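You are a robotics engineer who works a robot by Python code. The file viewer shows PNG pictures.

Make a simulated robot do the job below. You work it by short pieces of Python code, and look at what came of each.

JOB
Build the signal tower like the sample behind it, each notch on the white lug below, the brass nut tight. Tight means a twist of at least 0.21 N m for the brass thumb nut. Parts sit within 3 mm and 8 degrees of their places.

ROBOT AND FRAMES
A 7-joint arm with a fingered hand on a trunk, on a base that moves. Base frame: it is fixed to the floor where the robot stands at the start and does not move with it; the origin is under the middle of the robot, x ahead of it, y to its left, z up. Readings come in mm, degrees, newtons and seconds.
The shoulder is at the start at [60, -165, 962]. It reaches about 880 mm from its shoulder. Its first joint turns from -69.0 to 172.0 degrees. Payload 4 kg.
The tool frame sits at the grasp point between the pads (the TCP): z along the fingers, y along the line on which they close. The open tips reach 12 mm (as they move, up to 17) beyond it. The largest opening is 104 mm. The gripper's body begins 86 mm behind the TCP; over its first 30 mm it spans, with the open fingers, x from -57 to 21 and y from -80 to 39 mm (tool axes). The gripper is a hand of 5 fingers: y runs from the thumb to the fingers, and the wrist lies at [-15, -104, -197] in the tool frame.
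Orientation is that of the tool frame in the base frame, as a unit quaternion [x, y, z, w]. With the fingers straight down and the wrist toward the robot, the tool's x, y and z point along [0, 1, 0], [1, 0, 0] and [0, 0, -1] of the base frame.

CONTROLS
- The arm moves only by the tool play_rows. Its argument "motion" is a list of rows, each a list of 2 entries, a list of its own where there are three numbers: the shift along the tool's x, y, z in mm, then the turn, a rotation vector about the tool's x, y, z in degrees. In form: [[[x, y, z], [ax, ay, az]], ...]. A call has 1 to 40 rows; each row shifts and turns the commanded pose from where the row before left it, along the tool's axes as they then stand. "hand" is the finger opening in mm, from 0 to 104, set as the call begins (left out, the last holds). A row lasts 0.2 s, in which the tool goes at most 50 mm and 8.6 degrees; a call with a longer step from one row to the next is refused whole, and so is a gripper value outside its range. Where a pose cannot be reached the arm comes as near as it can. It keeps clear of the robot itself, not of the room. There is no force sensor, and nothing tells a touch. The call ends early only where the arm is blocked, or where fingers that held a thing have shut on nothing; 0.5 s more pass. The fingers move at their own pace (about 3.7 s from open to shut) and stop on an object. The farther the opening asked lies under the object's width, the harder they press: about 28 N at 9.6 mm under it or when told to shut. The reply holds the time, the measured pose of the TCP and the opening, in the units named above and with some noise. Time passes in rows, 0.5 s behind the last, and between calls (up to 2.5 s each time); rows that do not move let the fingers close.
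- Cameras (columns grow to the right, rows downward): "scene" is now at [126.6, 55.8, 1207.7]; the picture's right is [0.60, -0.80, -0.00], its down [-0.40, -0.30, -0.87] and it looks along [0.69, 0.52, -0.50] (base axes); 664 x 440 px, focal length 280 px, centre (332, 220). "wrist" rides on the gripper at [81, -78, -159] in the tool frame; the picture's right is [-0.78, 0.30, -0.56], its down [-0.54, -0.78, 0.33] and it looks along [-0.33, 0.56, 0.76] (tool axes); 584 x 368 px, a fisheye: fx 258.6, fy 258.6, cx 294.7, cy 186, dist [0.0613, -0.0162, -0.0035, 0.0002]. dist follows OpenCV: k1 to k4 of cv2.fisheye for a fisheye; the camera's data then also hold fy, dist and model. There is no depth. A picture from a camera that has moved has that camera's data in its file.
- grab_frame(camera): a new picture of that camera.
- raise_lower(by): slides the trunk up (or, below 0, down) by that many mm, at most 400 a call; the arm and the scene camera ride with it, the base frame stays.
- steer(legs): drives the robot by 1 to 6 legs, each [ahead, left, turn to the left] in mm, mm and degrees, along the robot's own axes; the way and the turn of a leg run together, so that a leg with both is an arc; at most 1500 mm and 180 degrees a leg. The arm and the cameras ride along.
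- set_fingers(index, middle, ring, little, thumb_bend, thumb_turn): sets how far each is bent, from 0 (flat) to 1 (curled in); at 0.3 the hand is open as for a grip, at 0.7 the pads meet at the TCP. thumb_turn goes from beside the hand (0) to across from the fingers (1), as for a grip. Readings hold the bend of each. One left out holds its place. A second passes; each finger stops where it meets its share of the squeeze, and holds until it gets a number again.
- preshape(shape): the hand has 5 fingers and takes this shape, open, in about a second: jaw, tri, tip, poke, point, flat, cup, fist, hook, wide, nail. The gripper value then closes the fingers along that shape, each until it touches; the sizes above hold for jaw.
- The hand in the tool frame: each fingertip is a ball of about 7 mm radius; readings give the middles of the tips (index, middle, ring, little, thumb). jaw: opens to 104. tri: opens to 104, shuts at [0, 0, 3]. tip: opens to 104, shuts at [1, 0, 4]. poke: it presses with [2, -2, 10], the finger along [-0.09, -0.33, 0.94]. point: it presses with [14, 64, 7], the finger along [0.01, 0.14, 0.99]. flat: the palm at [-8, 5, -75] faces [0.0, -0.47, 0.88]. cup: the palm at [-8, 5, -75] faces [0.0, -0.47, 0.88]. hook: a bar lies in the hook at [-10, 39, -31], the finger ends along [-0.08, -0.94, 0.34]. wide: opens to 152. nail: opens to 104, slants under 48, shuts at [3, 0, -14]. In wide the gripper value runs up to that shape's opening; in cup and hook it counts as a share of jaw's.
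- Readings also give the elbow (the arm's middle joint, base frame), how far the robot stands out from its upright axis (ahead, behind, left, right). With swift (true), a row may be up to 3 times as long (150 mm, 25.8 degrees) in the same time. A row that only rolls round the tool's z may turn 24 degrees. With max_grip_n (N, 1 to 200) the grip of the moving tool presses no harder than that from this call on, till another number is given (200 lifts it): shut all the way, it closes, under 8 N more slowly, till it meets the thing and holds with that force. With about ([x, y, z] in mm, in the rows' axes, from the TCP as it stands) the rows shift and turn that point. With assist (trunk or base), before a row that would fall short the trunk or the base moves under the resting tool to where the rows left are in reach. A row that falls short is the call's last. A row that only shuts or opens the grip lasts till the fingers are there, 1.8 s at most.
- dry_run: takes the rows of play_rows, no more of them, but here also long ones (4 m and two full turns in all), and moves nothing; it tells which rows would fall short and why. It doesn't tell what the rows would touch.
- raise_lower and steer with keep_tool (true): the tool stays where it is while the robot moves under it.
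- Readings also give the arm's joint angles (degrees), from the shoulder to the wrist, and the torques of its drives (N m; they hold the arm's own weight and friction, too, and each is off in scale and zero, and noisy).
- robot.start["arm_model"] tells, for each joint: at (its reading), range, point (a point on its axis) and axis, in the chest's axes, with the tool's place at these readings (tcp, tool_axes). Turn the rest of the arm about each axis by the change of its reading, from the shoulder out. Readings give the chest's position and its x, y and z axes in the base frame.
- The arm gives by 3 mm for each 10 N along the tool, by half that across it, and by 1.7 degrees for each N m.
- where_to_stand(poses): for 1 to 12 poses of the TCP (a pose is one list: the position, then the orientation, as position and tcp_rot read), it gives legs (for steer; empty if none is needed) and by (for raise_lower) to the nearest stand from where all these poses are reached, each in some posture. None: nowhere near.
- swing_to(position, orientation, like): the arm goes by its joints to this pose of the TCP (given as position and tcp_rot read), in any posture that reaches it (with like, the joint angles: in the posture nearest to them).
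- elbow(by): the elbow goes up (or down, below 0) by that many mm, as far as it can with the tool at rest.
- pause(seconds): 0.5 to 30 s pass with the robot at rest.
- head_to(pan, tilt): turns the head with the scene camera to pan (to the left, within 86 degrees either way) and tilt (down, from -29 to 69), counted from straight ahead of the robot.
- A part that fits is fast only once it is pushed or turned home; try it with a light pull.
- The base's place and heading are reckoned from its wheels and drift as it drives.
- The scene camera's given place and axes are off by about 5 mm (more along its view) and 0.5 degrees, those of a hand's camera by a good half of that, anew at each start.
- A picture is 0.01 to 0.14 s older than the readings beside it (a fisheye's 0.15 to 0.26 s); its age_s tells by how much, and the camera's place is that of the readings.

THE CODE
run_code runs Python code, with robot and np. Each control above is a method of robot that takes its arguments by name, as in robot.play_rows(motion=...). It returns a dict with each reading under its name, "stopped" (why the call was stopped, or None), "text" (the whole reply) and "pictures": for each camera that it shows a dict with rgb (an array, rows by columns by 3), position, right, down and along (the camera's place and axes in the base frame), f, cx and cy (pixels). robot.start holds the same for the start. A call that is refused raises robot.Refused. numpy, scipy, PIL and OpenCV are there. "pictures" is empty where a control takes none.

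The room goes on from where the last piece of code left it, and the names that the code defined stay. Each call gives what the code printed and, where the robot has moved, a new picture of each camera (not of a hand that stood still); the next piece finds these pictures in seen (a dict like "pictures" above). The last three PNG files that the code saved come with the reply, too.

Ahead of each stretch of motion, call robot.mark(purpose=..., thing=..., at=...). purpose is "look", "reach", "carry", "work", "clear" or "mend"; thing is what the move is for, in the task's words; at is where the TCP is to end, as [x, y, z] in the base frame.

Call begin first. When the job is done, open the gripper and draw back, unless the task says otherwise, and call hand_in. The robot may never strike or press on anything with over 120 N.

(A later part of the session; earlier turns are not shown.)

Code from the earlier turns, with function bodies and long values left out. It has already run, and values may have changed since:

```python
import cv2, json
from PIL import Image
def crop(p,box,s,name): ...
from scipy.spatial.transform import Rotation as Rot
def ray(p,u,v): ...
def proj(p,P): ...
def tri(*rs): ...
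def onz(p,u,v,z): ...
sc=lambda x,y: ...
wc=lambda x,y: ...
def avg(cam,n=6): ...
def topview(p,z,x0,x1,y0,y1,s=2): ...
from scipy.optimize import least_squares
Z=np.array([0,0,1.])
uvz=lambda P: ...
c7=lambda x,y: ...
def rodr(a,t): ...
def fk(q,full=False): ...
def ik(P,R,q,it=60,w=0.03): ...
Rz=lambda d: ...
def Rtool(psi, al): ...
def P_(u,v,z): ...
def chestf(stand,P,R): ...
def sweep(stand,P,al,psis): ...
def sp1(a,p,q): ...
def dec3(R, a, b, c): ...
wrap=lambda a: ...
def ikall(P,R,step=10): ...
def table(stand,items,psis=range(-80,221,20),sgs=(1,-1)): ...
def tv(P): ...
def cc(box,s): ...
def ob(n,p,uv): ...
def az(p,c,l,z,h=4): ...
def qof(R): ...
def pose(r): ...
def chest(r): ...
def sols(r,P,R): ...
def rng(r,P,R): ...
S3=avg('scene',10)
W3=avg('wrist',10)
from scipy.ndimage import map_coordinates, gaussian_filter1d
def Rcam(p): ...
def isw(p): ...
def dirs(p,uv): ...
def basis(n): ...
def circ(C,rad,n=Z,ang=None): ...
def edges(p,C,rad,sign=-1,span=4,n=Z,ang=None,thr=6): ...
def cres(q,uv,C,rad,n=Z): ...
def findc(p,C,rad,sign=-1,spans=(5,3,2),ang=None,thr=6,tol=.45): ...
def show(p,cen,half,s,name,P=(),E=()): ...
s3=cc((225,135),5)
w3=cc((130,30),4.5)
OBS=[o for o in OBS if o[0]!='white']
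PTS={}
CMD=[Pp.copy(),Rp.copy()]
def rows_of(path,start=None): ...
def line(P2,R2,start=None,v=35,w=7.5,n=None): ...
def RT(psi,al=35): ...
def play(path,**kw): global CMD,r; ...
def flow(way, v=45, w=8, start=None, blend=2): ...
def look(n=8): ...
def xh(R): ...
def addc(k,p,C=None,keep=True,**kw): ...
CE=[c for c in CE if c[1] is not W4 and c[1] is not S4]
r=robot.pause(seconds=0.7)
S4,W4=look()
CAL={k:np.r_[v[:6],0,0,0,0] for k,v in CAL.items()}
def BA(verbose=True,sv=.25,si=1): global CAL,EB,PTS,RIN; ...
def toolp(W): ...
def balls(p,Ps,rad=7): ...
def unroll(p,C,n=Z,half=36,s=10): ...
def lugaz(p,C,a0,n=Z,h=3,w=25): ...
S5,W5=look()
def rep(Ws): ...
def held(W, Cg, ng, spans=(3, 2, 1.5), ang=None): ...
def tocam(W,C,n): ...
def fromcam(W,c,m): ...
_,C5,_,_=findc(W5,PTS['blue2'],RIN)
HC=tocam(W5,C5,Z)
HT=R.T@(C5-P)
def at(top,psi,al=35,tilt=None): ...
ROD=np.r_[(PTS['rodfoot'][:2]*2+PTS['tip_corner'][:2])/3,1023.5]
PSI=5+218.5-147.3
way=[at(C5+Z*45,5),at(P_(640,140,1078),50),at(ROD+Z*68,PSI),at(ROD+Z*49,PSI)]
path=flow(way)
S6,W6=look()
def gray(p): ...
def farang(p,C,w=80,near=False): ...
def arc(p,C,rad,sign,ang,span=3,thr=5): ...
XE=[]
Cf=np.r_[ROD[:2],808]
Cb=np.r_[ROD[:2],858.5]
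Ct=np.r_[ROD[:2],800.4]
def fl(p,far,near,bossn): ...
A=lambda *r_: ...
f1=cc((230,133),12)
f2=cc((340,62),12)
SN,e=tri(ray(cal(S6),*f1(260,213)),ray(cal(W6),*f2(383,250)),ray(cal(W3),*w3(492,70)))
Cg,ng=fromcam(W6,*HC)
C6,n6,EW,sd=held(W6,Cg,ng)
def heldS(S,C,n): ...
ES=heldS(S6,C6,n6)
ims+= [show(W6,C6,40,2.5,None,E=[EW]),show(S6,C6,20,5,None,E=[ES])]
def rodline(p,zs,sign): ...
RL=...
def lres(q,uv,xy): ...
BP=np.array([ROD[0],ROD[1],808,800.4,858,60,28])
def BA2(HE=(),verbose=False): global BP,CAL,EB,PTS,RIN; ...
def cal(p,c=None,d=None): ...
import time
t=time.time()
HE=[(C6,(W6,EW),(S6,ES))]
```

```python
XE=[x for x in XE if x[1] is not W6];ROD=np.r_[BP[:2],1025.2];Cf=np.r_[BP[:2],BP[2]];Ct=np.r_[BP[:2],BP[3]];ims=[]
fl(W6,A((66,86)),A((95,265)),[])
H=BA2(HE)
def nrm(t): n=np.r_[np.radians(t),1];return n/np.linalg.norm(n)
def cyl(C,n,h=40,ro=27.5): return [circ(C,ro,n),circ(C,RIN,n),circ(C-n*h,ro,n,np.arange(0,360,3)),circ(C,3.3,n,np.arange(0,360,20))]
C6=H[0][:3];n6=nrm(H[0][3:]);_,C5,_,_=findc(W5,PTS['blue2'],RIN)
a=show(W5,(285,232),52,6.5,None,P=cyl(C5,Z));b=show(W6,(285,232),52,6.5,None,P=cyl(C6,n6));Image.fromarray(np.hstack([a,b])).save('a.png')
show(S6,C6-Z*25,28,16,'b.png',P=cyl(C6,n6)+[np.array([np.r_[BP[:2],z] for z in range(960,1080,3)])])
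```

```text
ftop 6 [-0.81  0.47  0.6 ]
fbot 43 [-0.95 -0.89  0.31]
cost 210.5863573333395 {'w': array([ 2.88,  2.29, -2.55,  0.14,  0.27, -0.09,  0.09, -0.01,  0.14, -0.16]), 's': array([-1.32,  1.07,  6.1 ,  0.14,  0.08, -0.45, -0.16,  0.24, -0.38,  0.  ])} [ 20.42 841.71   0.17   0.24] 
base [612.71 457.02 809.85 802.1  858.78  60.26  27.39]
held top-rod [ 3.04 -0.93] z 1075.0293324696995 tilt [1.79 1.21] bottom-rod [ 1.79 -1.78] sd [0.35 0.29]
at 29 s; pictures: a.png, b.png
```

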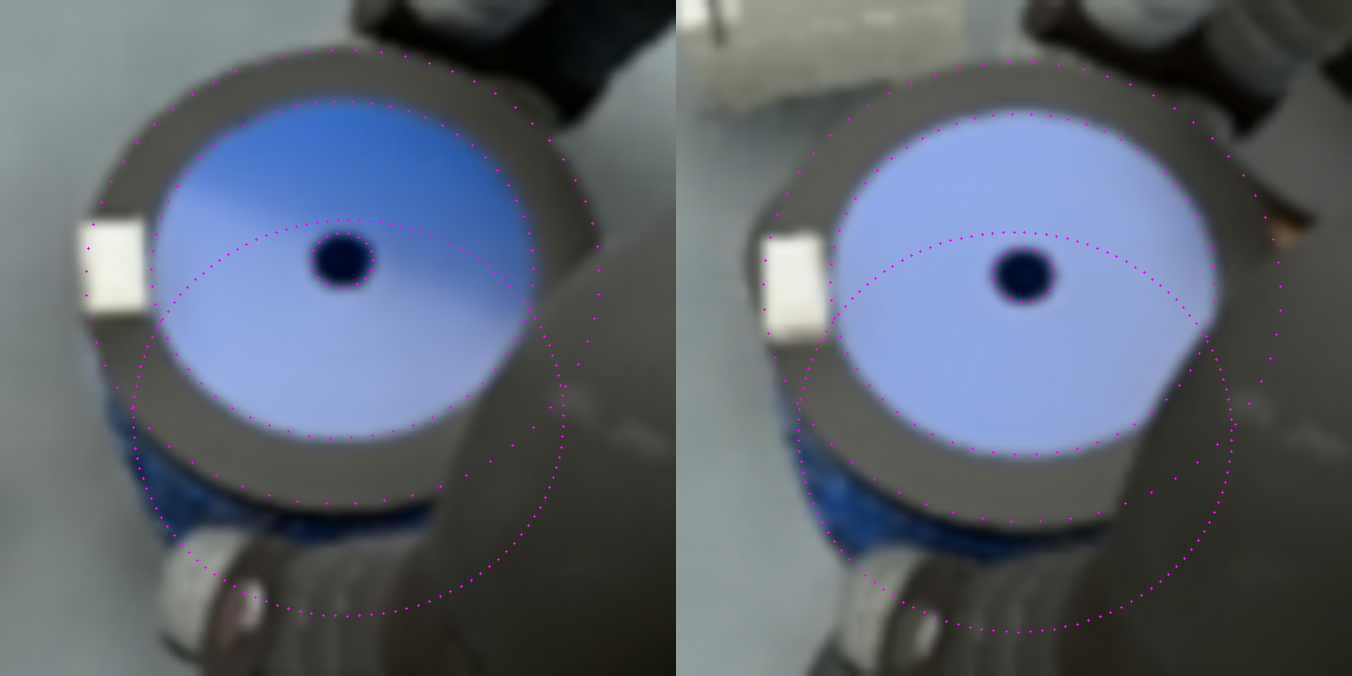

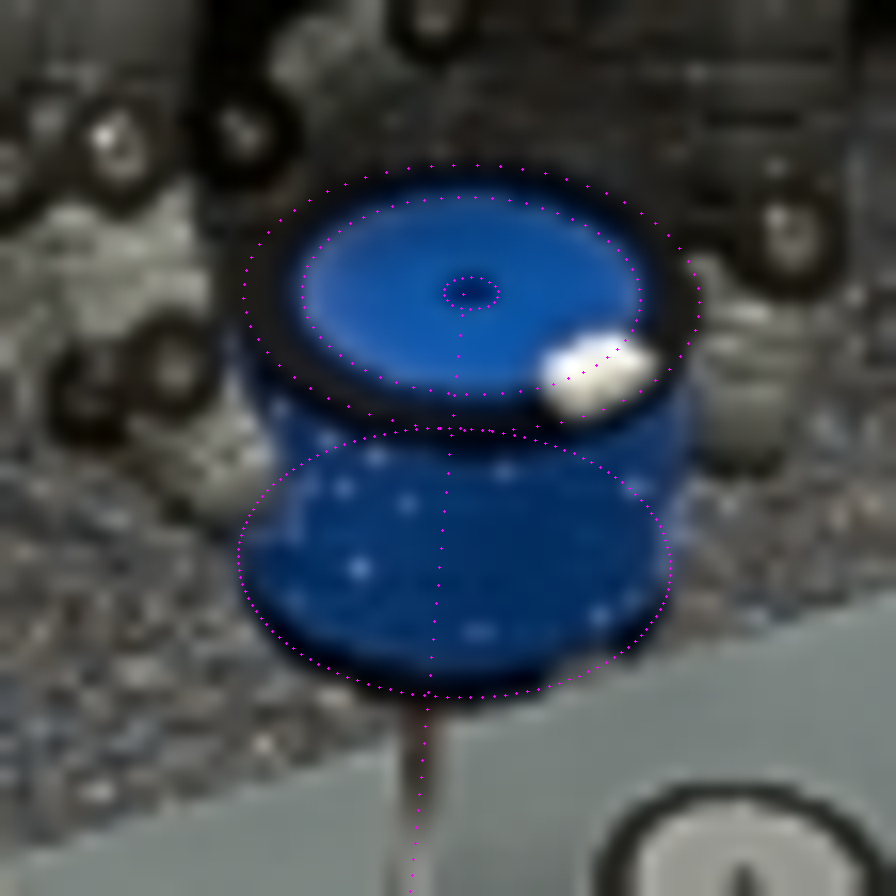

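```python
def edges(p,C,rad,sign=-1,span=4,n=Z,ang=None,thr=6):
    q=cal(p);g=gray(p);a,b=basis(n);out=[];pad=30
    rr=np.arange(-span-pad*.2,span+pad*.2+.01,.2)+rad
    for t in np.radians(np.arange(0,360,6) if ang is None else ang):
        P=C+np.outer(rr,np.cos(t)*a+np.sin(t)*b);uv=proj(q,P);st_=np.linalg.norm(uv[pad+1]-uv[pad])
        f=map_coordinates(g,uv[:,::-1].T,order=1);d=sign*gaussian_filter1d(f,.55/st_,order=1,mode='nearest')/st_;i=d[pad:-pad].argmax()+pad
        if pad<i<len(rr)-1-pad and d[i]>thr:
            o=.5*(d[i-1]-d[i+1])/(d[i-1]-2*d[i]+d[i+1]);out.append(uv[i]+o*(uv[i+1]-uv[i]))
    return np.array(out)
CE=[(k,p,findc(p,PTS[k],RIN,spans=(4,3),ang=farang(p,SN,105,True) if k=='scap' else None,tol=.35)[0]) for k,p,E in CE]
def arc(p,C,rad,sign,ang,span=4,thr=5):
    E=edges(p,C,rad,sign,span,ang=ang,thr=thr);q=cal(p)
    s=least_squares(lambda x:np.r_[cres(q,E,C+np.r_[x[:2],0],rad+x[2]),x*.05],np.zeros(3),loss='cauchy',f_scale=.3);k=np.abs(s.fun[:-3])<.35
    return E[k],s.x
XE=[];ims=[];Cf=np.r_[BP[:2],BP[2]];Ct=np.r_[BP[:2],BP[3]];Cb=np.r_[BP[:2],BP[4]]
fl(S3,A((-85,-40),(40,85)),A((95,265)),A((100,180)))
fl(S6,A((-85,-40),(40,85)),A((95,265)),A((100,180)))
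fl(W3,A((-85,-45),(45,85)),A((105,195)),A((100,135),(190,260)))
fl(W4,A((40,85)),[],A((100,150)))
fl(W5,A((-80,-50),(45,80)),A((110,135),(235,250)),A((100,170),(215,260)))
fl(W6,A((70,130),(230,266)),A((150,210)),[])
Image.fromarray(np.vstack([np.hstack(ims[:3]),np.hstack(ims[3:])])).save('a.png')
C,n,E,sd=held(W5,PTS['blue2'],Z);print('on table',np.degrees(n[:2]))
C,n,EW,sd=held(W6,C6,n6);print(C,np.degrees(n[:2]));ES=heldS(S6,C6,n6);HE=[(C6,(W6,EW),(S6,ES))]
H=BA2(HE,True)
```

```text
ftop 24 [-0.3  -0.25  0.29]
fbot 43 [-0.68 -0.04 -0.05]
boss 21 [-0.79 -0.04 -0.79]
ftop 24 [ 0.12 -0.1  -0.  ]
fbot 43 [-0.41 -0.02  0.33]
boss 21 [-1.56  1.22 -2.37]
ftop 22 [ 0.37  0.54 -0.28]
fbot 23 [-0.64  0.19 -0.12]
boss 26 [-0.47 -0.49 -0.82]
ftop 12 [ 0.43  0.44 -0.19]
boss 11 [-1.44 -0.02 -1.87]
ftop 17 [0.92 0.47 0.02]
fbot 7 [-2.62 -1.38 -1.01]
boss 22 [-0.88 -0.37 -1.34]
ftop 26 [-0.1  -0.32 -0.11]
fbot 16 [ 1.22 -1.78 -1.45]
on table [ 0.54 -0.47]
[ 615.58  456.44 1074.25] [2.64 0.97]
scene held [ 616.02  456.07 1075.03] 20.607941313847494 52 0.15711974086767239
cost 238.6949711058433 {'w': array([ 3.  ,  1.86, -3.21,  0.13,  0.23, -0.08,  0.01, -0.41, -0.01, -0.13]), 's': array([-1.  ,  0.91,  5.66,  0.15,  0.07, -0.42, -0.18,  0.03, -0.22, -0.  ])} [ 20.35 842.62   0.2    0.29] 
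base [612.87 456.3  810.95 802.09 859.54  60.11  27.37]
False [-0.05 -0.04  0.02  0.   -0.   -0.01]
True [-1.49 -0.29  0.52  0.05 -0.08 -0.  ]
False [-0.01  0.08  0.    0.    0.    0.01]
True [-0.06  0.26 -1.05 -0.08 -0.12 -0.  ]
False [ 0.01 -0.06 -0.02 -0.01 -0.   -0.  ]
True [ 0.27 -0.28 -0.05 -0.02 -0.02 -0.03]
True [ 1.53 -2.26  0.59  0.05  0.13 -0.01]
False [-0.05 -0.05  0.05 -0.    0.   -0.  ]
True [-0.36  1.08  0.97  0.12  0.1  -0.02]
True [ 0.52  0.52 -1.01  0.06 -0.1   0.05]
False [ 0.08  0.1  -0.05 -0.   -0.    0.01]
bcorner [338.62 962.3  870.01] [0.22, 0.21, 0.29, 0.92]
bcorner2 [ 427.44 1010.88  874.63] [0.15, 0.43, 0.32, 0.36]
blue [468.02 368.8  842.61] [0.11, 0.09, 0.21]
blue2 [453.34 418.29 842.62] [0.1, 0.12]
blug [593.94 441.79 863.73] [0.15, 0.19, 0.14]
boss  [0.19, 0.16, 0.12, 0.13, 0.23]
cap [780.06 390.45 826.5 ] [0.11, 0.15, 0.12, 0.12, 0.11]
fbot  [0.1, 0.11, 0.16, 0.15, 0.25]
ftop  [0.1, 0.11, 0.11, 0.08, 0.14, 0.19]
green [505.99 536.95 842.63] [0.12, 0.17, 0.1, 0.13, 0.1, 0.14]
held  [0.12, 0.15]
nut [380.58 966.19 819.03] [0.06, 0.2, 0.09, 0.07]
red [376.73 473.01 842.63] [0.13, 0.11, 0.25, 0.12, 0.15, 0.11, 0.14, 0.13]
rod  [-0.04, 0.38, 0.0, 0.28, -0.39]
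rodfoot [612.86 456.4  861.34] [0.26, 0.23, 0.19]
scap [ 603.56  662.93 1058.67] [0.19, 0.09, 0.11, 0.1]
thr_corner [ 613.58  455.44 1011.87] [0.81, 0.65, 0.7]
tip_corner [ 613.78  457.23 1026.21] [0.46, 0.31]
white [343.85 823.13 842.62] [0.1, 0.12, 0.14, 0.14, 0.11, 0.12, 0.13, 0.13, 0.13, 0.12]
ycorner [351.8  922.61 870.66] [1.15, 2.14, 0.45, 0.66]
ycorner2 [446.22 976.83 871.88] [0.88, 0.42, 0.52, 0.35]
yellow [334.82 576.18 842.62] [0.13, 0.1, 0.09, 0.13, 0.08, 0.18, 0.16]
yhole [369.24 918.48 873.8 ] [0.12, 0.19, 0.14, 0.14]
yhole2 [439.29 959.76 872.74] [0.1, 0.13, 0.04, 0.06]
held top-rod [ 3.29 -0.61] z 1075.8546274398732 tilt [2.33 1.57] bottom-rod [ 1.66 -1.71] sd [0.34 0.3 ]
at 29 s; pictures: a.png
```

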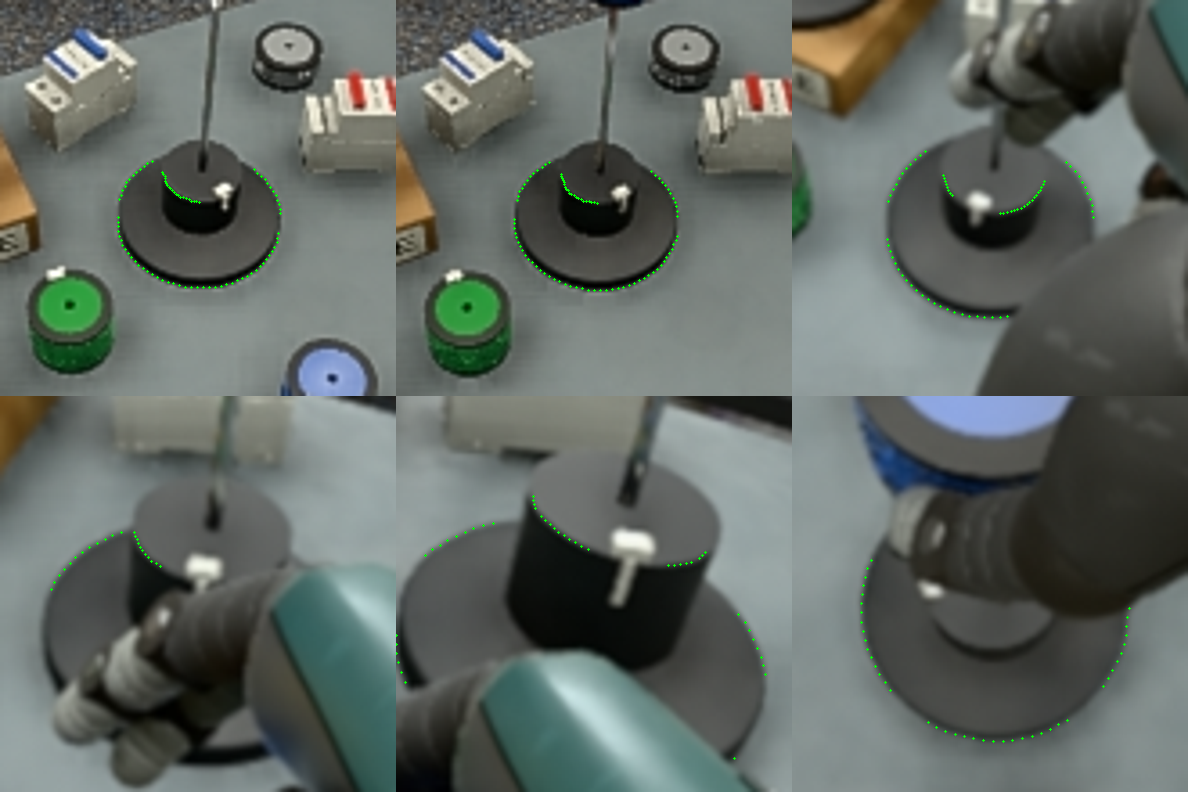

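```python
C6=H[0][:3];n6=nrm([1.8,1.0]);print(lugaz(W6,C6,218,n6),lugaz(S6,C6,218,n6),[lugaz(p,np.r_[BP[:2],BP[4]+1],218)[0] for p in(S3,S4,S6,W3,W4,W5)])
ROD=np.r_[BP[:2]+[.2,0],1026.5]
def pnp(p,names,flange=None,rounds=2):
    sg=np.array([1.5]*3+[.12]*3 if isw(p) else [.2]*3+[.03]*3)
    for it in range(rounds):
        L=[]
        for k in names:
            try: L.append((findc(p,PTS[k],RIN,spans=(5,3),ang=farang(p,SN,105,True) if k=='scap' else None,tol=.35)[0],PTS[k],RIN,EB[int(isw(p))]))
            except Exception as e: print('no',k)
        if flange:
            d=np.r_[BP[:2],0]-p['position'];a=np.degrees(np.arctan2(d[1],d[0]))
            for z,an in zip(BP[2:4],flange):
                if len(an): C=np.r_[BP[:2],z];L.append((arc(p,C,60,1,a+an)[0],C,BP[5],0))
        def f(d):
            q=cal(p,None,d);return np.concatenate([d/sg]+[(cres(q,E,C,rad)-b)/.35 for E,C,rad,b in L])
        s=least_squares(f,np.zeros(6),loss='soft_l1',f_scale=2);p['D6']=s.x;p['D']=s.x[:3]
    print('pnp',isw(p),s.x,'rms px',round(.35*np.sqrt((s.fun[6:]**2).mean()),2))
FLS=(A((-85,-40),(40,85)),A((95,265)));FLW=(A((70,130),(230,266)),A((150,210)))
def joint(W,S,HCg,tz=None,useS=True):
    C,n,EW,sd=held(W,*fromcam(W,*HCg),spans=(5,3,2));qw=cal(W);qs=cal(S);c,m=tocam(W,C,n)
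    print('in cam',c,'moved',c-HCg[0],'tilt change',np.degrees(m-HCg[1]),'| wrist only',C-np.r_[ROD[:2],0],np.degrees(n[:2]),len(EW))
    if not useS: return C,n,(c,m)
    ES=heldS(S,C,n)
    s=least_squares(lambda y:np.r_[cres(qw,EW,y[:3],RIN,nrm(y[3:]))-EB[1],cres(qs,ES,y[:3],RIN,nrm(y[3:]))-EB[0]],np.r_[C,0,0],loss='soft_l1',f_scale=.4);y=s.x
    print('joint top-rod',y[:2]-ROD[:2],'z',round(y[2],2),'tilt',y[3:],'lug',lugaz(W,y[:3],218,nrm(y[3:]))[0],lugaz(S,y[:3],218,nrm(y[3:]))[0])
    return y[:3],nrm(y[3:]),(c,m)
_,_,HC6=joint(W6,S6,HC)
def corr(C,n,ztop,daz=0,xy=None):
    # commanded pose that brings the part's top centre C / axis n to the rod axis at height ztop
    Q=Rz(daz)@Rot.from_rotvec(np.cross(n,Z)).as_matrix();T=np.r_[ROD[:2] if xy is None else xy,ztop]
    return (T+Q@(CMD[0]-C),Q@CMD[1])
tg=corr(C6,n6,1071)
play(line(*tg,n=2)+[tg])
S7,W7=look();pnp(W7,['red','yellow','white','scap'],FLW);pnp(S7,['red','yellow','white','green','cap','scap'],FLS)
C7,n7,HC7=joint(W7,S7,HC6)
```

```text
(np.float64(219.5), np.float64(25.5)) (np.float64(218.8), np.float64(30.0)) [np.float64(218.8), np.float64(218.5), np.float64(218.2), np.float64(218.0), np.float64(217.0), np.float64(217.8)]
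in cam [ -5.73  24.8  177.74] moved [ 0.81  2.07 -0.99] tilt change [ 2.78  0.22 -0.02] | wrist only [   2.88   -0.26 1075.06] [2.67 1.05] 99
scene held [ 617.14  455.42 1075.06] 20.657602873712698 52 0.15505465147753178
joint top-rod [ 3.11 -0.61] z 1075.87 tilt [2.39 1.66] lug 219.8 218.2
t 29.3 stopped None pos [ 610.7  456.8 1050.7] err [-0.22 -2.41  0.13] rot err [-0.18  0.41 -0.14] w 46.4 q [-41.1, 107.0, 26.8, 75.7, 153.9, -89.4, -57.9] chest z 1198.1
cam in reading frame [  80.31  -76.8  -158.13]  in cmd frame [  80.07  -78.91 -158.4 ]
pnp True [ 0.64 -0.81  2.2   0.05  0.04 -0.01] rms px 0.13
pnp False [-0.01 -0.03  0.02 -0.01 -0.    0.  ] rms px 0.12
in cam [ -5.71  24.84 177.52] moved [ 0.02  0.04 -0.22] tilt change [ 0.14  0.13 -0.08] | wrist only [  -0.6    -0.98 1071.12] [1.25 0.06] 99
scene held [ 611.45  455.28 1071.12] 20.63804098517948 53 0.11722293045363966
joint top-rod [-0.72 -0.79] z 1070.64 tilt [ 1.52 -0.32] lug 219.8 220.2
at 29 s; pictures: scene, wrist
```

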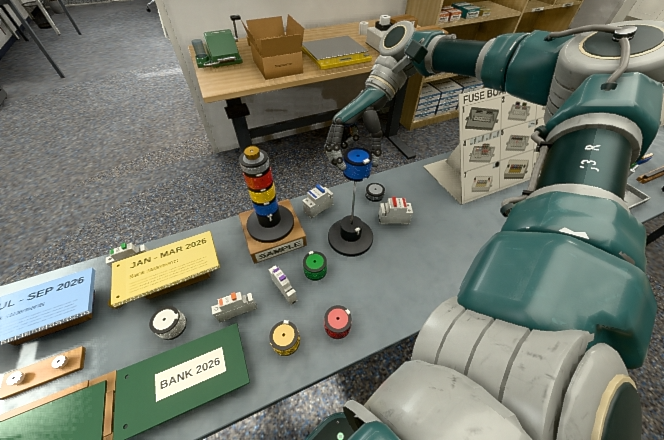

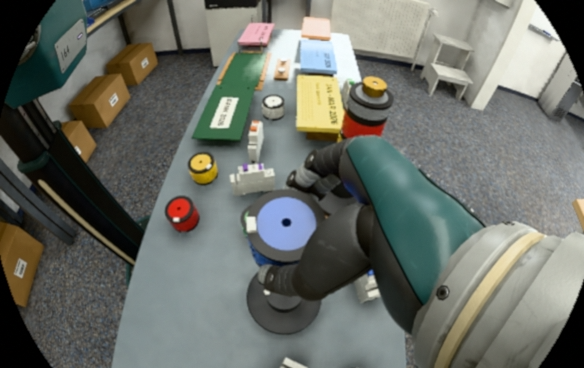

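```python
def mv(d): return (CMD[0]+np.array(d,float),CMD[1])
play([mv([1,.6,-1]),mv([1,.6,-3]),mv([1,.6,-6]),mv([1,.6,-9]),mv([1,.6,-11]),mv([1,.6,-11])])
print(r['joint torques'],r['fingertips'])
S8,W8=look();pnp(W8,['red','yellow','white','scap'],FLW);pnp(S8,['red','yellow','white','green','cap','scap'],FLS)
C8,n8,HC8=joint(W8,S8,HC7)
```

```text
t 30.8 stopped None pos [ 612.2  457.9 1039.7] err [ 0.28 -1.91  0.13] rot err [-0.12 -0.06 -0.14] w 46.4 q [-42.5, 107.1, 26.8, 75.8, 153.9, -88.2, -59.0] chest z 1198.1
[10.39, 11.53, 7.24, -1.41, 0.92, -0.32, 0.01] [[9.4, 28.3, 4.4], [-8.5, 29.1, 3.4], [-24.9, -5.3, -65.4], [-37.5, -6.6, -71.0], [-0.8, -35.4, 3.0]]
cam in reading frame [  80.95  -77.06 -160.18]  in cmd frame [  81.52  -78.62 -160.2 ]
pnp True [-0.54  0.29 -0.43  0.04 -0.07  0.05] rms px 0.14
pnp False [ 0.03 -0.04 -0.   -0.01 -0.    0.01] rms px 0.12
in cam [ -5.66  25.04 177.56] moved [0.05 0.2  0.04] tilt change [-0.    0.67 -0.46] | wrist only [  -0.15    0.63 1059.37] [ 1.37 -0.56] 99
scene held [ 613.52  456.73 1059.37] 20.735170331841665 53 0.12195374023053698
joint top-rod [-0.06  0.47] z 1059.74 tilt [ 1.15 -0.22] lug 220.0 222.2
at 31 s; pictures: scene, wrist
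```

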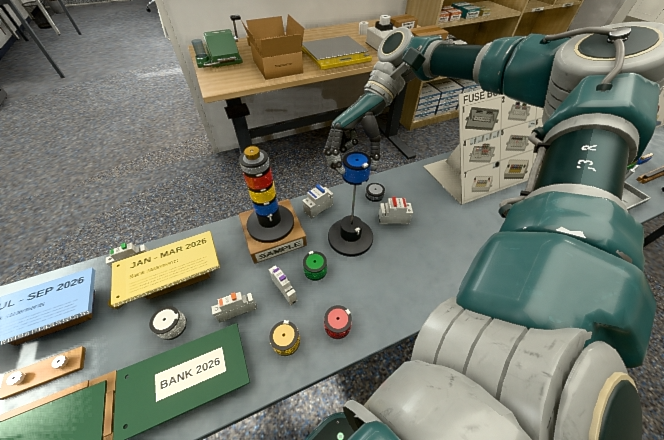

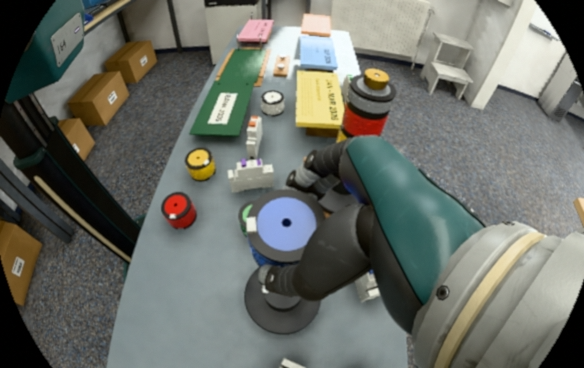

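```python
for nm,L in(('bluebrk',[(388,325,850),(425,365,850),(540,290,850),(412,285,870),(455,320,870),(500,283,870),(432,412,802)]),('redbrk',[(775,340,850),(778,392,850),(937,388,850),(925,340,850),(813,313,870),(905,362,870),(778,445,802),(925,440,802)])):
    print(nm,[uvz(onz(cal(S3),*s3(x,y),z)).round().tolist() for x,y,z in L])
tg=corr(C8,Z,911,-1.5)
path=flow([tg],v=20,blend=3);play(path+[tg])
print(r['joint torques'],r['fingertips'])
S9,W9=look();pnp(W9,['red','yellow','white']);pnp(S9,['red','yellow','white','green','scap'])
C9,n9,HC9=joint(W9,S9,HC8)
show(W9,C9,90,5,'a.png');show(S9,C9-Z*25,50,9,'b.png',P=[circ(np.r_[BP[:2],BP[2]],60)])
```

```text
bluebrk [[891.0, 196.0, 850.0], [855.0, 187.0, 850.0], [883.0, 108.0, 850.0], [895.0, 179.0, 870.0], [861.0, 167.0, 870.0], [878.0, 134.0, 870.0], [862.0, 184.0, 802.0]]
redbrk [[797.0, 5.0, 850.0], [763.0, 22.0, 850.0], [732.0, -57.0, 850.0], [765.0, -71.0, 850.0], [791.0, -12.0, 870.0], [741.0, -38.0, 870.0], [763.0, 15.0, 802.0], [734.0, -63.0, 802.0]]
t 33.0 stopped None pos [610.7 460.2 903.7] err [-1.36  0.83 12.87] rot err [-0.22 -0.13  0.18] w 46.6 q [-66.7, 110.9, 29.0, 71.7, 162.0, -75.3, -75.1] chest z 1197.9
[11.39, 6.21, 5.91, -0.97, 1.08, -0.42, 0.1] [[9.4, 28.3, 4.4], [-8.5, 29.1, 3.4], [-24.9, -5.3, -65.4], [-37.5, -6.6, -71.0], [0.1, -35.8, 3.0]]
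cam in reading frame [  80.46  -78.41 -159.23]  in cmd frame [  88.6   -76.37 -169.7 ]
pnp True [-0.2  -0.77  4.    0.1   0.19 -0.04] rms px 0.11
pnp False [-0.02 -0.05  0.07 -0.01  0.   -0.  ] rms px 0.12
in cam [ -6.37  24.79 177.15] moved [-0.71 -0.24 -0.41] tilt change [-0.83 -0.79  0.48] | wrist only [ -1.86   0.52 927.37] [ 0.23 -0.21] 98
scene held [608.24 457.19 927.37] 20.78762800361782 52 0.13253650341688913
joint top-rod [-2.31  1.28] z 925.53 tilt [ 0.89 -1.75] lug 217.2 218.5
at 33 s; pictures: scene, wrist, a.png, b.png
```

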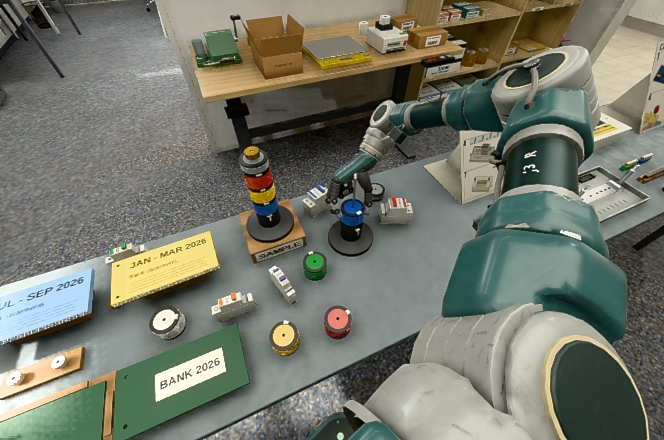

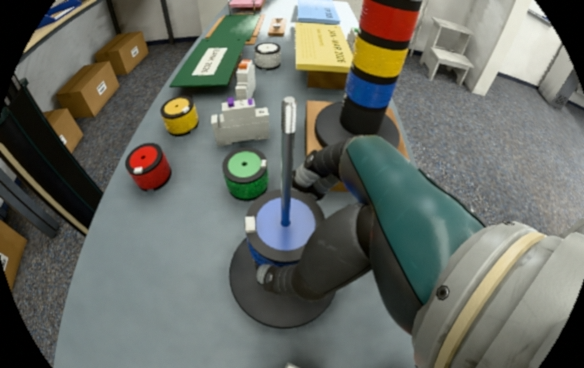

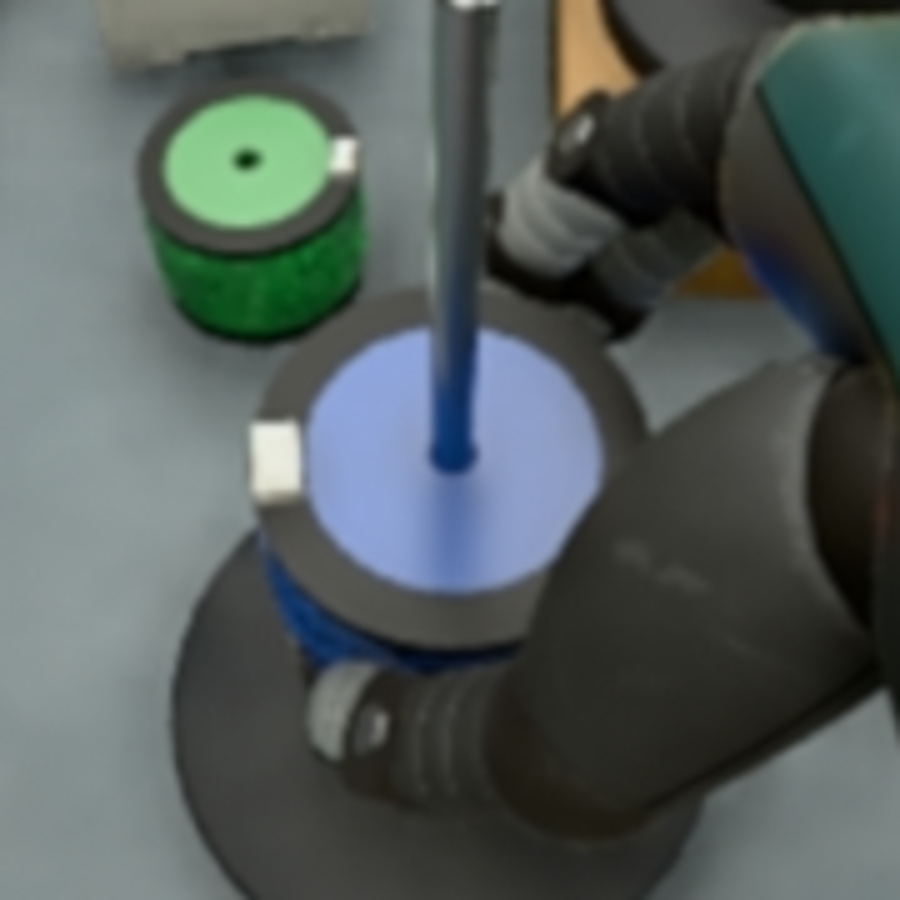

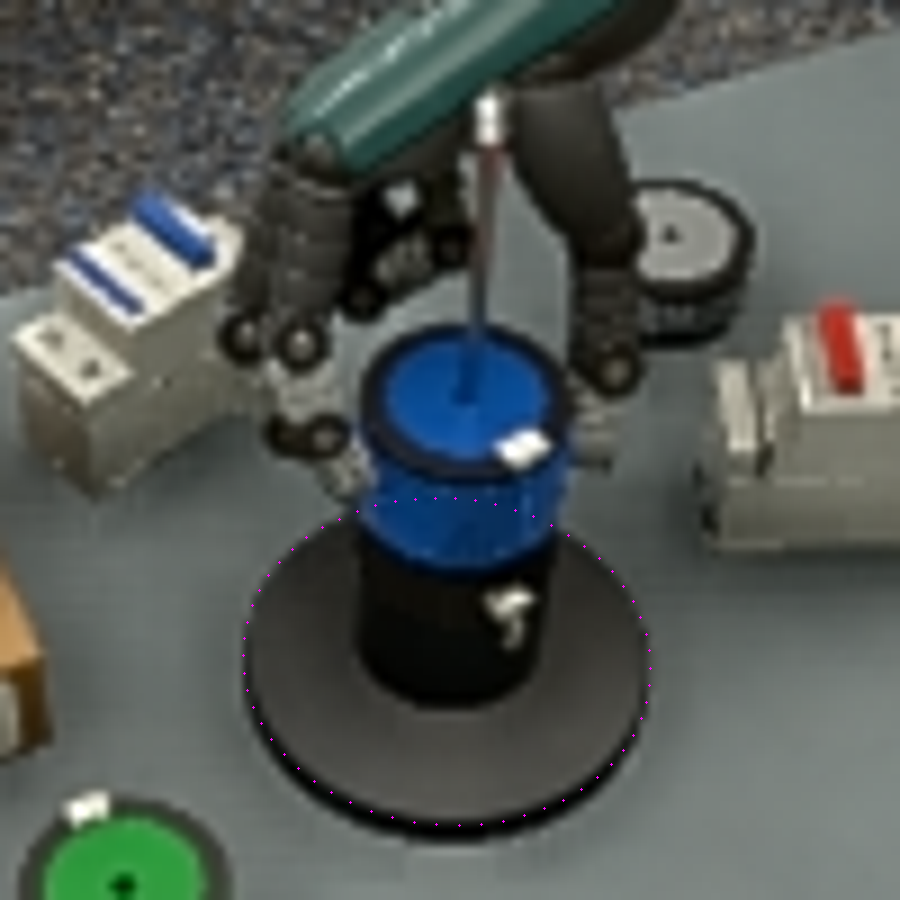

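```python
print(r['text'])
print([round(p[0][2],1) for p in path])
print(robot.dry_run(motion=[[[0,0,0],[0,0,0]]])['text'])
P,R=pose(r);print(P+np.array(r['fingertips'])@R.T)
print(robot.dry_run(motion=rows_of([mv([0,0,-25])]))['text'])
show(W9,ROD-Z*50,(50,100),5,'a.png',P=[np.array([np.r_[ROD[:2],z] for z in range(930,1028,3)])])
```

```text
time: 33.0
position: [610.7, 460.2, 903.7]
tcp_rot: [-0.11, 0.953, -0.03, -0.282]
width: 46.6
shape: tri
bend: [0.54, 0.53, 1.0, 1.0, 0.51, 1.0]
fingertips: [[9.4, 28.3, 4.4], [-8.5, 29.1, 3.4], [-24.9, -5.3, -65.4], [-37.5, -6.6, -71.0], [0.1, -35.8, 3.0]]
joint angles: [-66.7, 110.9, 29.0, 71.7, 162.0, -75.3, -75.1]
joint torques: [11.39, 6.21, 5.91, -0.97, 1.08, -0.42, 0.1]
elbow: [518.1, 232.6, 1229.5]
out of reach, approached as far as the arm can: row 10 (row 10: joint 1, 5 at its end (1 is at the shoulder); short by 11.0 mm and 0.0 degrees)
joints allow a turn about the tool's z of: [190.0, 0.0]
trunk travel left (down, up): [-692.0, 218.0]
robot x, y, heading: [41.4, 425.6, 46.8]
stands out: [508.0, 240.0, 240.0, 606.0]
chest position: [48.1, 424.8, 1197.9]
chest axes: [[0.6847, 0.7289, -0.0021], [-0.7288, 0.6847, 0.0047], [0.0049, -0.0017, 1.0]]
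head pan, tilt: [-42.1, 50.0]
[np.float64(1036.2), np.float64(1027.2), np.float64(1012.5), np.float64(993.7), np.float64(974.7), np.float64(955.7), np.float64(936.7), np.float64(917.9), np.float64(903.2), np.float64(894.2), np.float64(890.8)]
every row is in reach
fingertips at the last pose, as now bent (base frame): [[594.0, 484.0, 907.0], [608.0, 488.0, 897.0], [666.0, 467.0, 947.0], [679.0, 469.0, 945.0], [616.0, 424.0, 902.0]]
[[594.28 485.43 905.26]
 [609.25 489.78 896.37]
 [666.94 467.62 945.02]
 [680.49 469.45 942.87]
 [617.13 424.95 901.06]]
would fall short: row 1 (row 1: joint 1, 5 at its end (1 is at the shoulder); short by 22.0 mm and 0.0 degrees; another posture of the arm reaches the last pose; with assist the robot looks for a place from which the rows are in reach)
fingertips at the last pose, as now bent (base frame): [[594.0, 484.0, 882.0], [608.0, 488.0, 872.0], [667.0, 467.0, 922.0], [679.0, 469.0, 920.0], [617.0, 424.0, 877.0]]
at 33 s; pictures: scene, wrist, a.png
```

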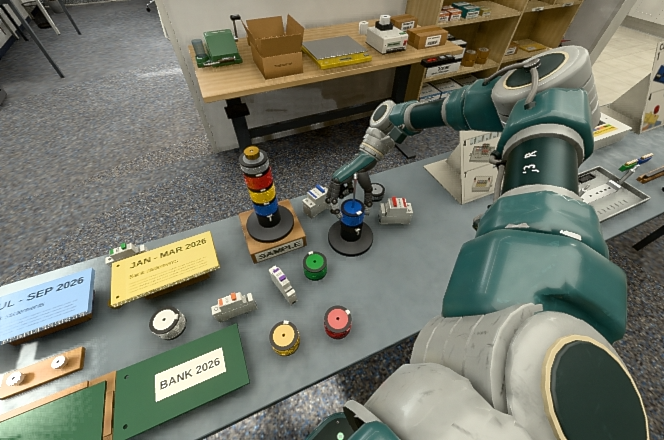

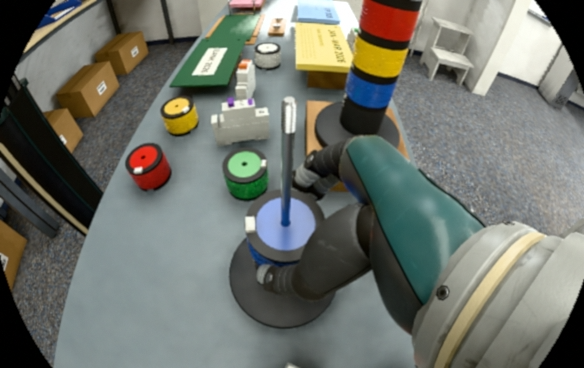

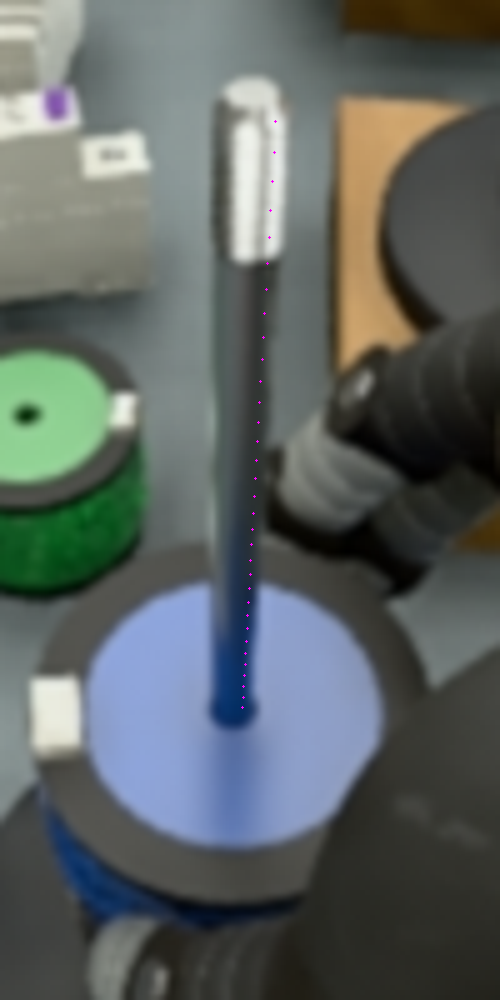

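```python
def basefit(S):
    d=np.r_[BP[:2],0]-S['position'];a=np.degrees(np.arctan2(d[1],d[0]));q=cal(S)
    L=[(arc(S,np.r_[BP[:2],z],60,1,a+an,span=5)[0],z) for z,an in zip(BP[2:4],(A((-85,-50),(50,85)),A((95,265))))]
    s=least_squares(lambda x:np.concatenate([cres(q,E,np.r_[BP[:2]+x,z],BP[5]) for E,z in L]),np.zeros(2),loss='soft_l1',f_scale=.2);return s.x
print('base shift',basefit(S8),basefit(S9))
r=robot.raise_lower(by=-26);print(r['text'])
S10,W10=look();pnp(S10,['red','yellow','white','green','scap']);pnp(W10,['red','yellow','white','green'])
C10,n10,HC10=joint(W10,S10,HC9);print('base shift',basefit(S10))
show(W10,C10,90,5,'a.png',P=[np.array([np.r_[ROD[:2],z] for z in range(900,1028,3)])]);show(S10,C10-Z*25,50,9,'b.png',P=[circ(np.r_[BP[:2],BP[2]],60)])
```

```text
base shift [-0.12  0.07] [-0.14  0.02]
time: 33.9
position: [610.8, 461.0, 882.8]
tcp_rot: [-0.111, 0.953, -0.03, -0.281]
width: 47.0
shape: tri
bend: [0.55, 0.54, 1.0, 1.0, 0.51, 1.0]
fingertips: [[8.7, 26.8, 3.5], [-9.1, 28.4, 4.7], [-24.9, -5.3, -65.4], [-37.5, -6.6, -71.0], [1.4, -38.1, 2.9]]
joint angles: [-65.4, 111.7, 27.1, 71.4, 163.3, -75.6, -75.7]
joint torques: [7.8, 6.74, 4.31, -1.14, 0.28, 0.72, -0.28]
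elbow: [520.2, 237.2, 1211.4]
trunk travel left (down, up): [-666.0, 244.0]
robot x, y, heading: [41.4, 425.6, 46.8]
stands out: [509.0, 240.0, 240.0, 605.0]
chest position: [46.3, 423.8, 1172.0]
chest axes: [[0.6847, 0.7288, -0.0009], [-0.7288, 0.6847, 0.0039], [0.0035, -0.0021, 1.0]]
head pan, tilt: [-42.1, 50.0]
cam in reading frame [  79.79  -78.84 -157.98]  in cmd frame [  76.47  -76.26 -150.98]
pnp False [-0.01 -0.03  0.04  0.    0.   -0.01] rms px 0.13
pnp True [ 0.48  0.05  1.16  0.05  0.13 -0.01] rms px 0.12
in cam [ -6.45  25.1  175.9 ] moved [-0.08  0.31 -1.25] tilt change [0.37 0.   0.02] | wrist only [ -0.56   0.74 902.98] [ 0.32 -0.06] 96
scene held [612.08 457.07 902.98] 21.011072485600423 51 0.08840675681837756
joint top-rod [-0.61  0.84] z 902.74 tilt [ 0.41 -0.3 ] lug 217.2 217.2
base shift [-0.09 -0.09]
at 34 s; pictures: scene, wrist, a.png, b.png
```

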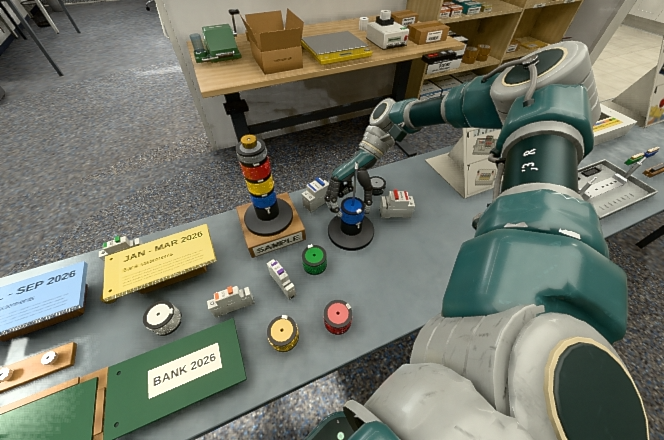

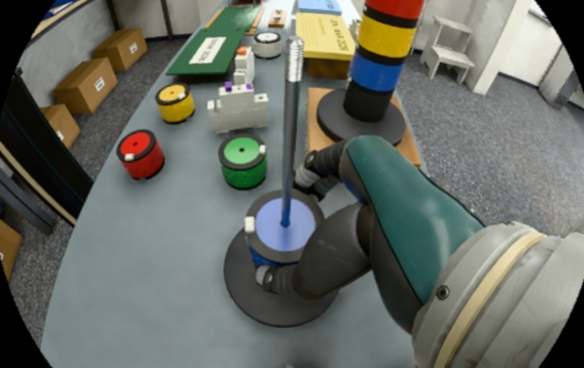

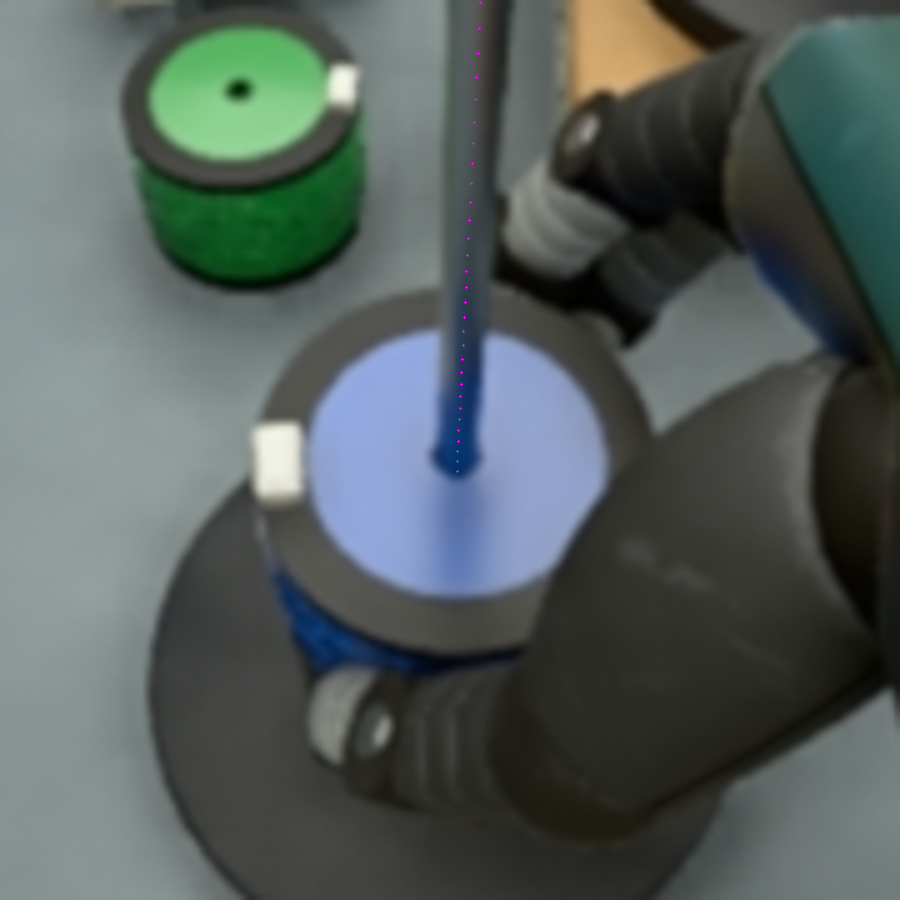

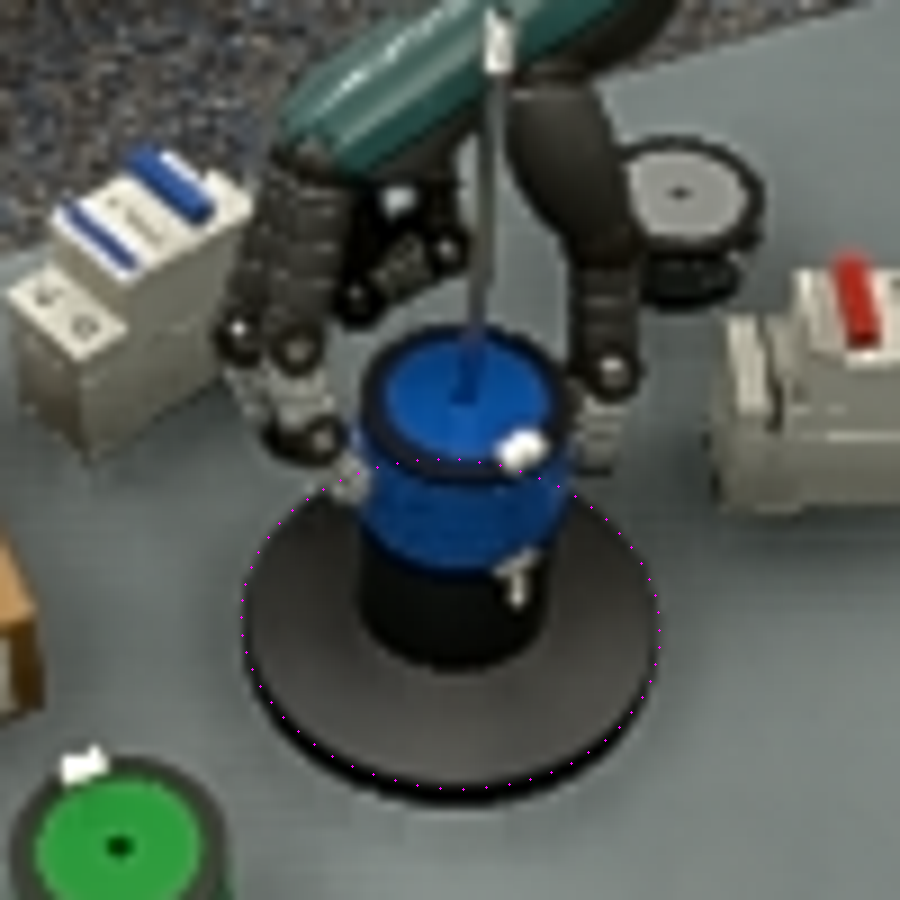

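```python
P,R=toolp(W4);u,v=proj(cal(S4),P)[0];f4=cc((int(u)-50,int(v)-40),10);show(S4,P,(50,40),10,'a.png')
def inplane(p,uv,P,R,x):
    o,d=ray(cal(p),*uv);o=R.T@(o-P);d=R.T@d;return o+d*(x-o[0])/d[0]
for k,xy,x in[('iPIP',(425,115),18),('iDIP',(348,195),16),('itip',(337,250),9),('mPIP',(443,62),0),('rPIP',(585,197),-18),('rDIP',(665,285),-18),('tIP',(683,540),8),('ttip',(633,597),0),('iMCP',(600,55),15)]:
    print(k,inplane(S4,f4(*xy),P,R,x))
g3=show(S3,(235,320),(90,75),6,'b.png');g6=show(W6,(235,150),(60,60),8,'c.png')
```

```text
iPIP [ 18.    49.36 -36.31]
iDIP [16.   52.17 -9.17]
itip [ 9.   49.34  5.1 ]
mPIP [  0.   63.7 -38.8]
rPIP [-18.    26.76 -35.89]
rDIP [-18.     0.61 -37.04]
tIP [  8.   -47.4  -17.08]
ttip [  0.   -45.82   3.87]
iMCP [ 15.    29.81 -73.31]
at 34 s; pictures: a.png, b.png, c.png
```

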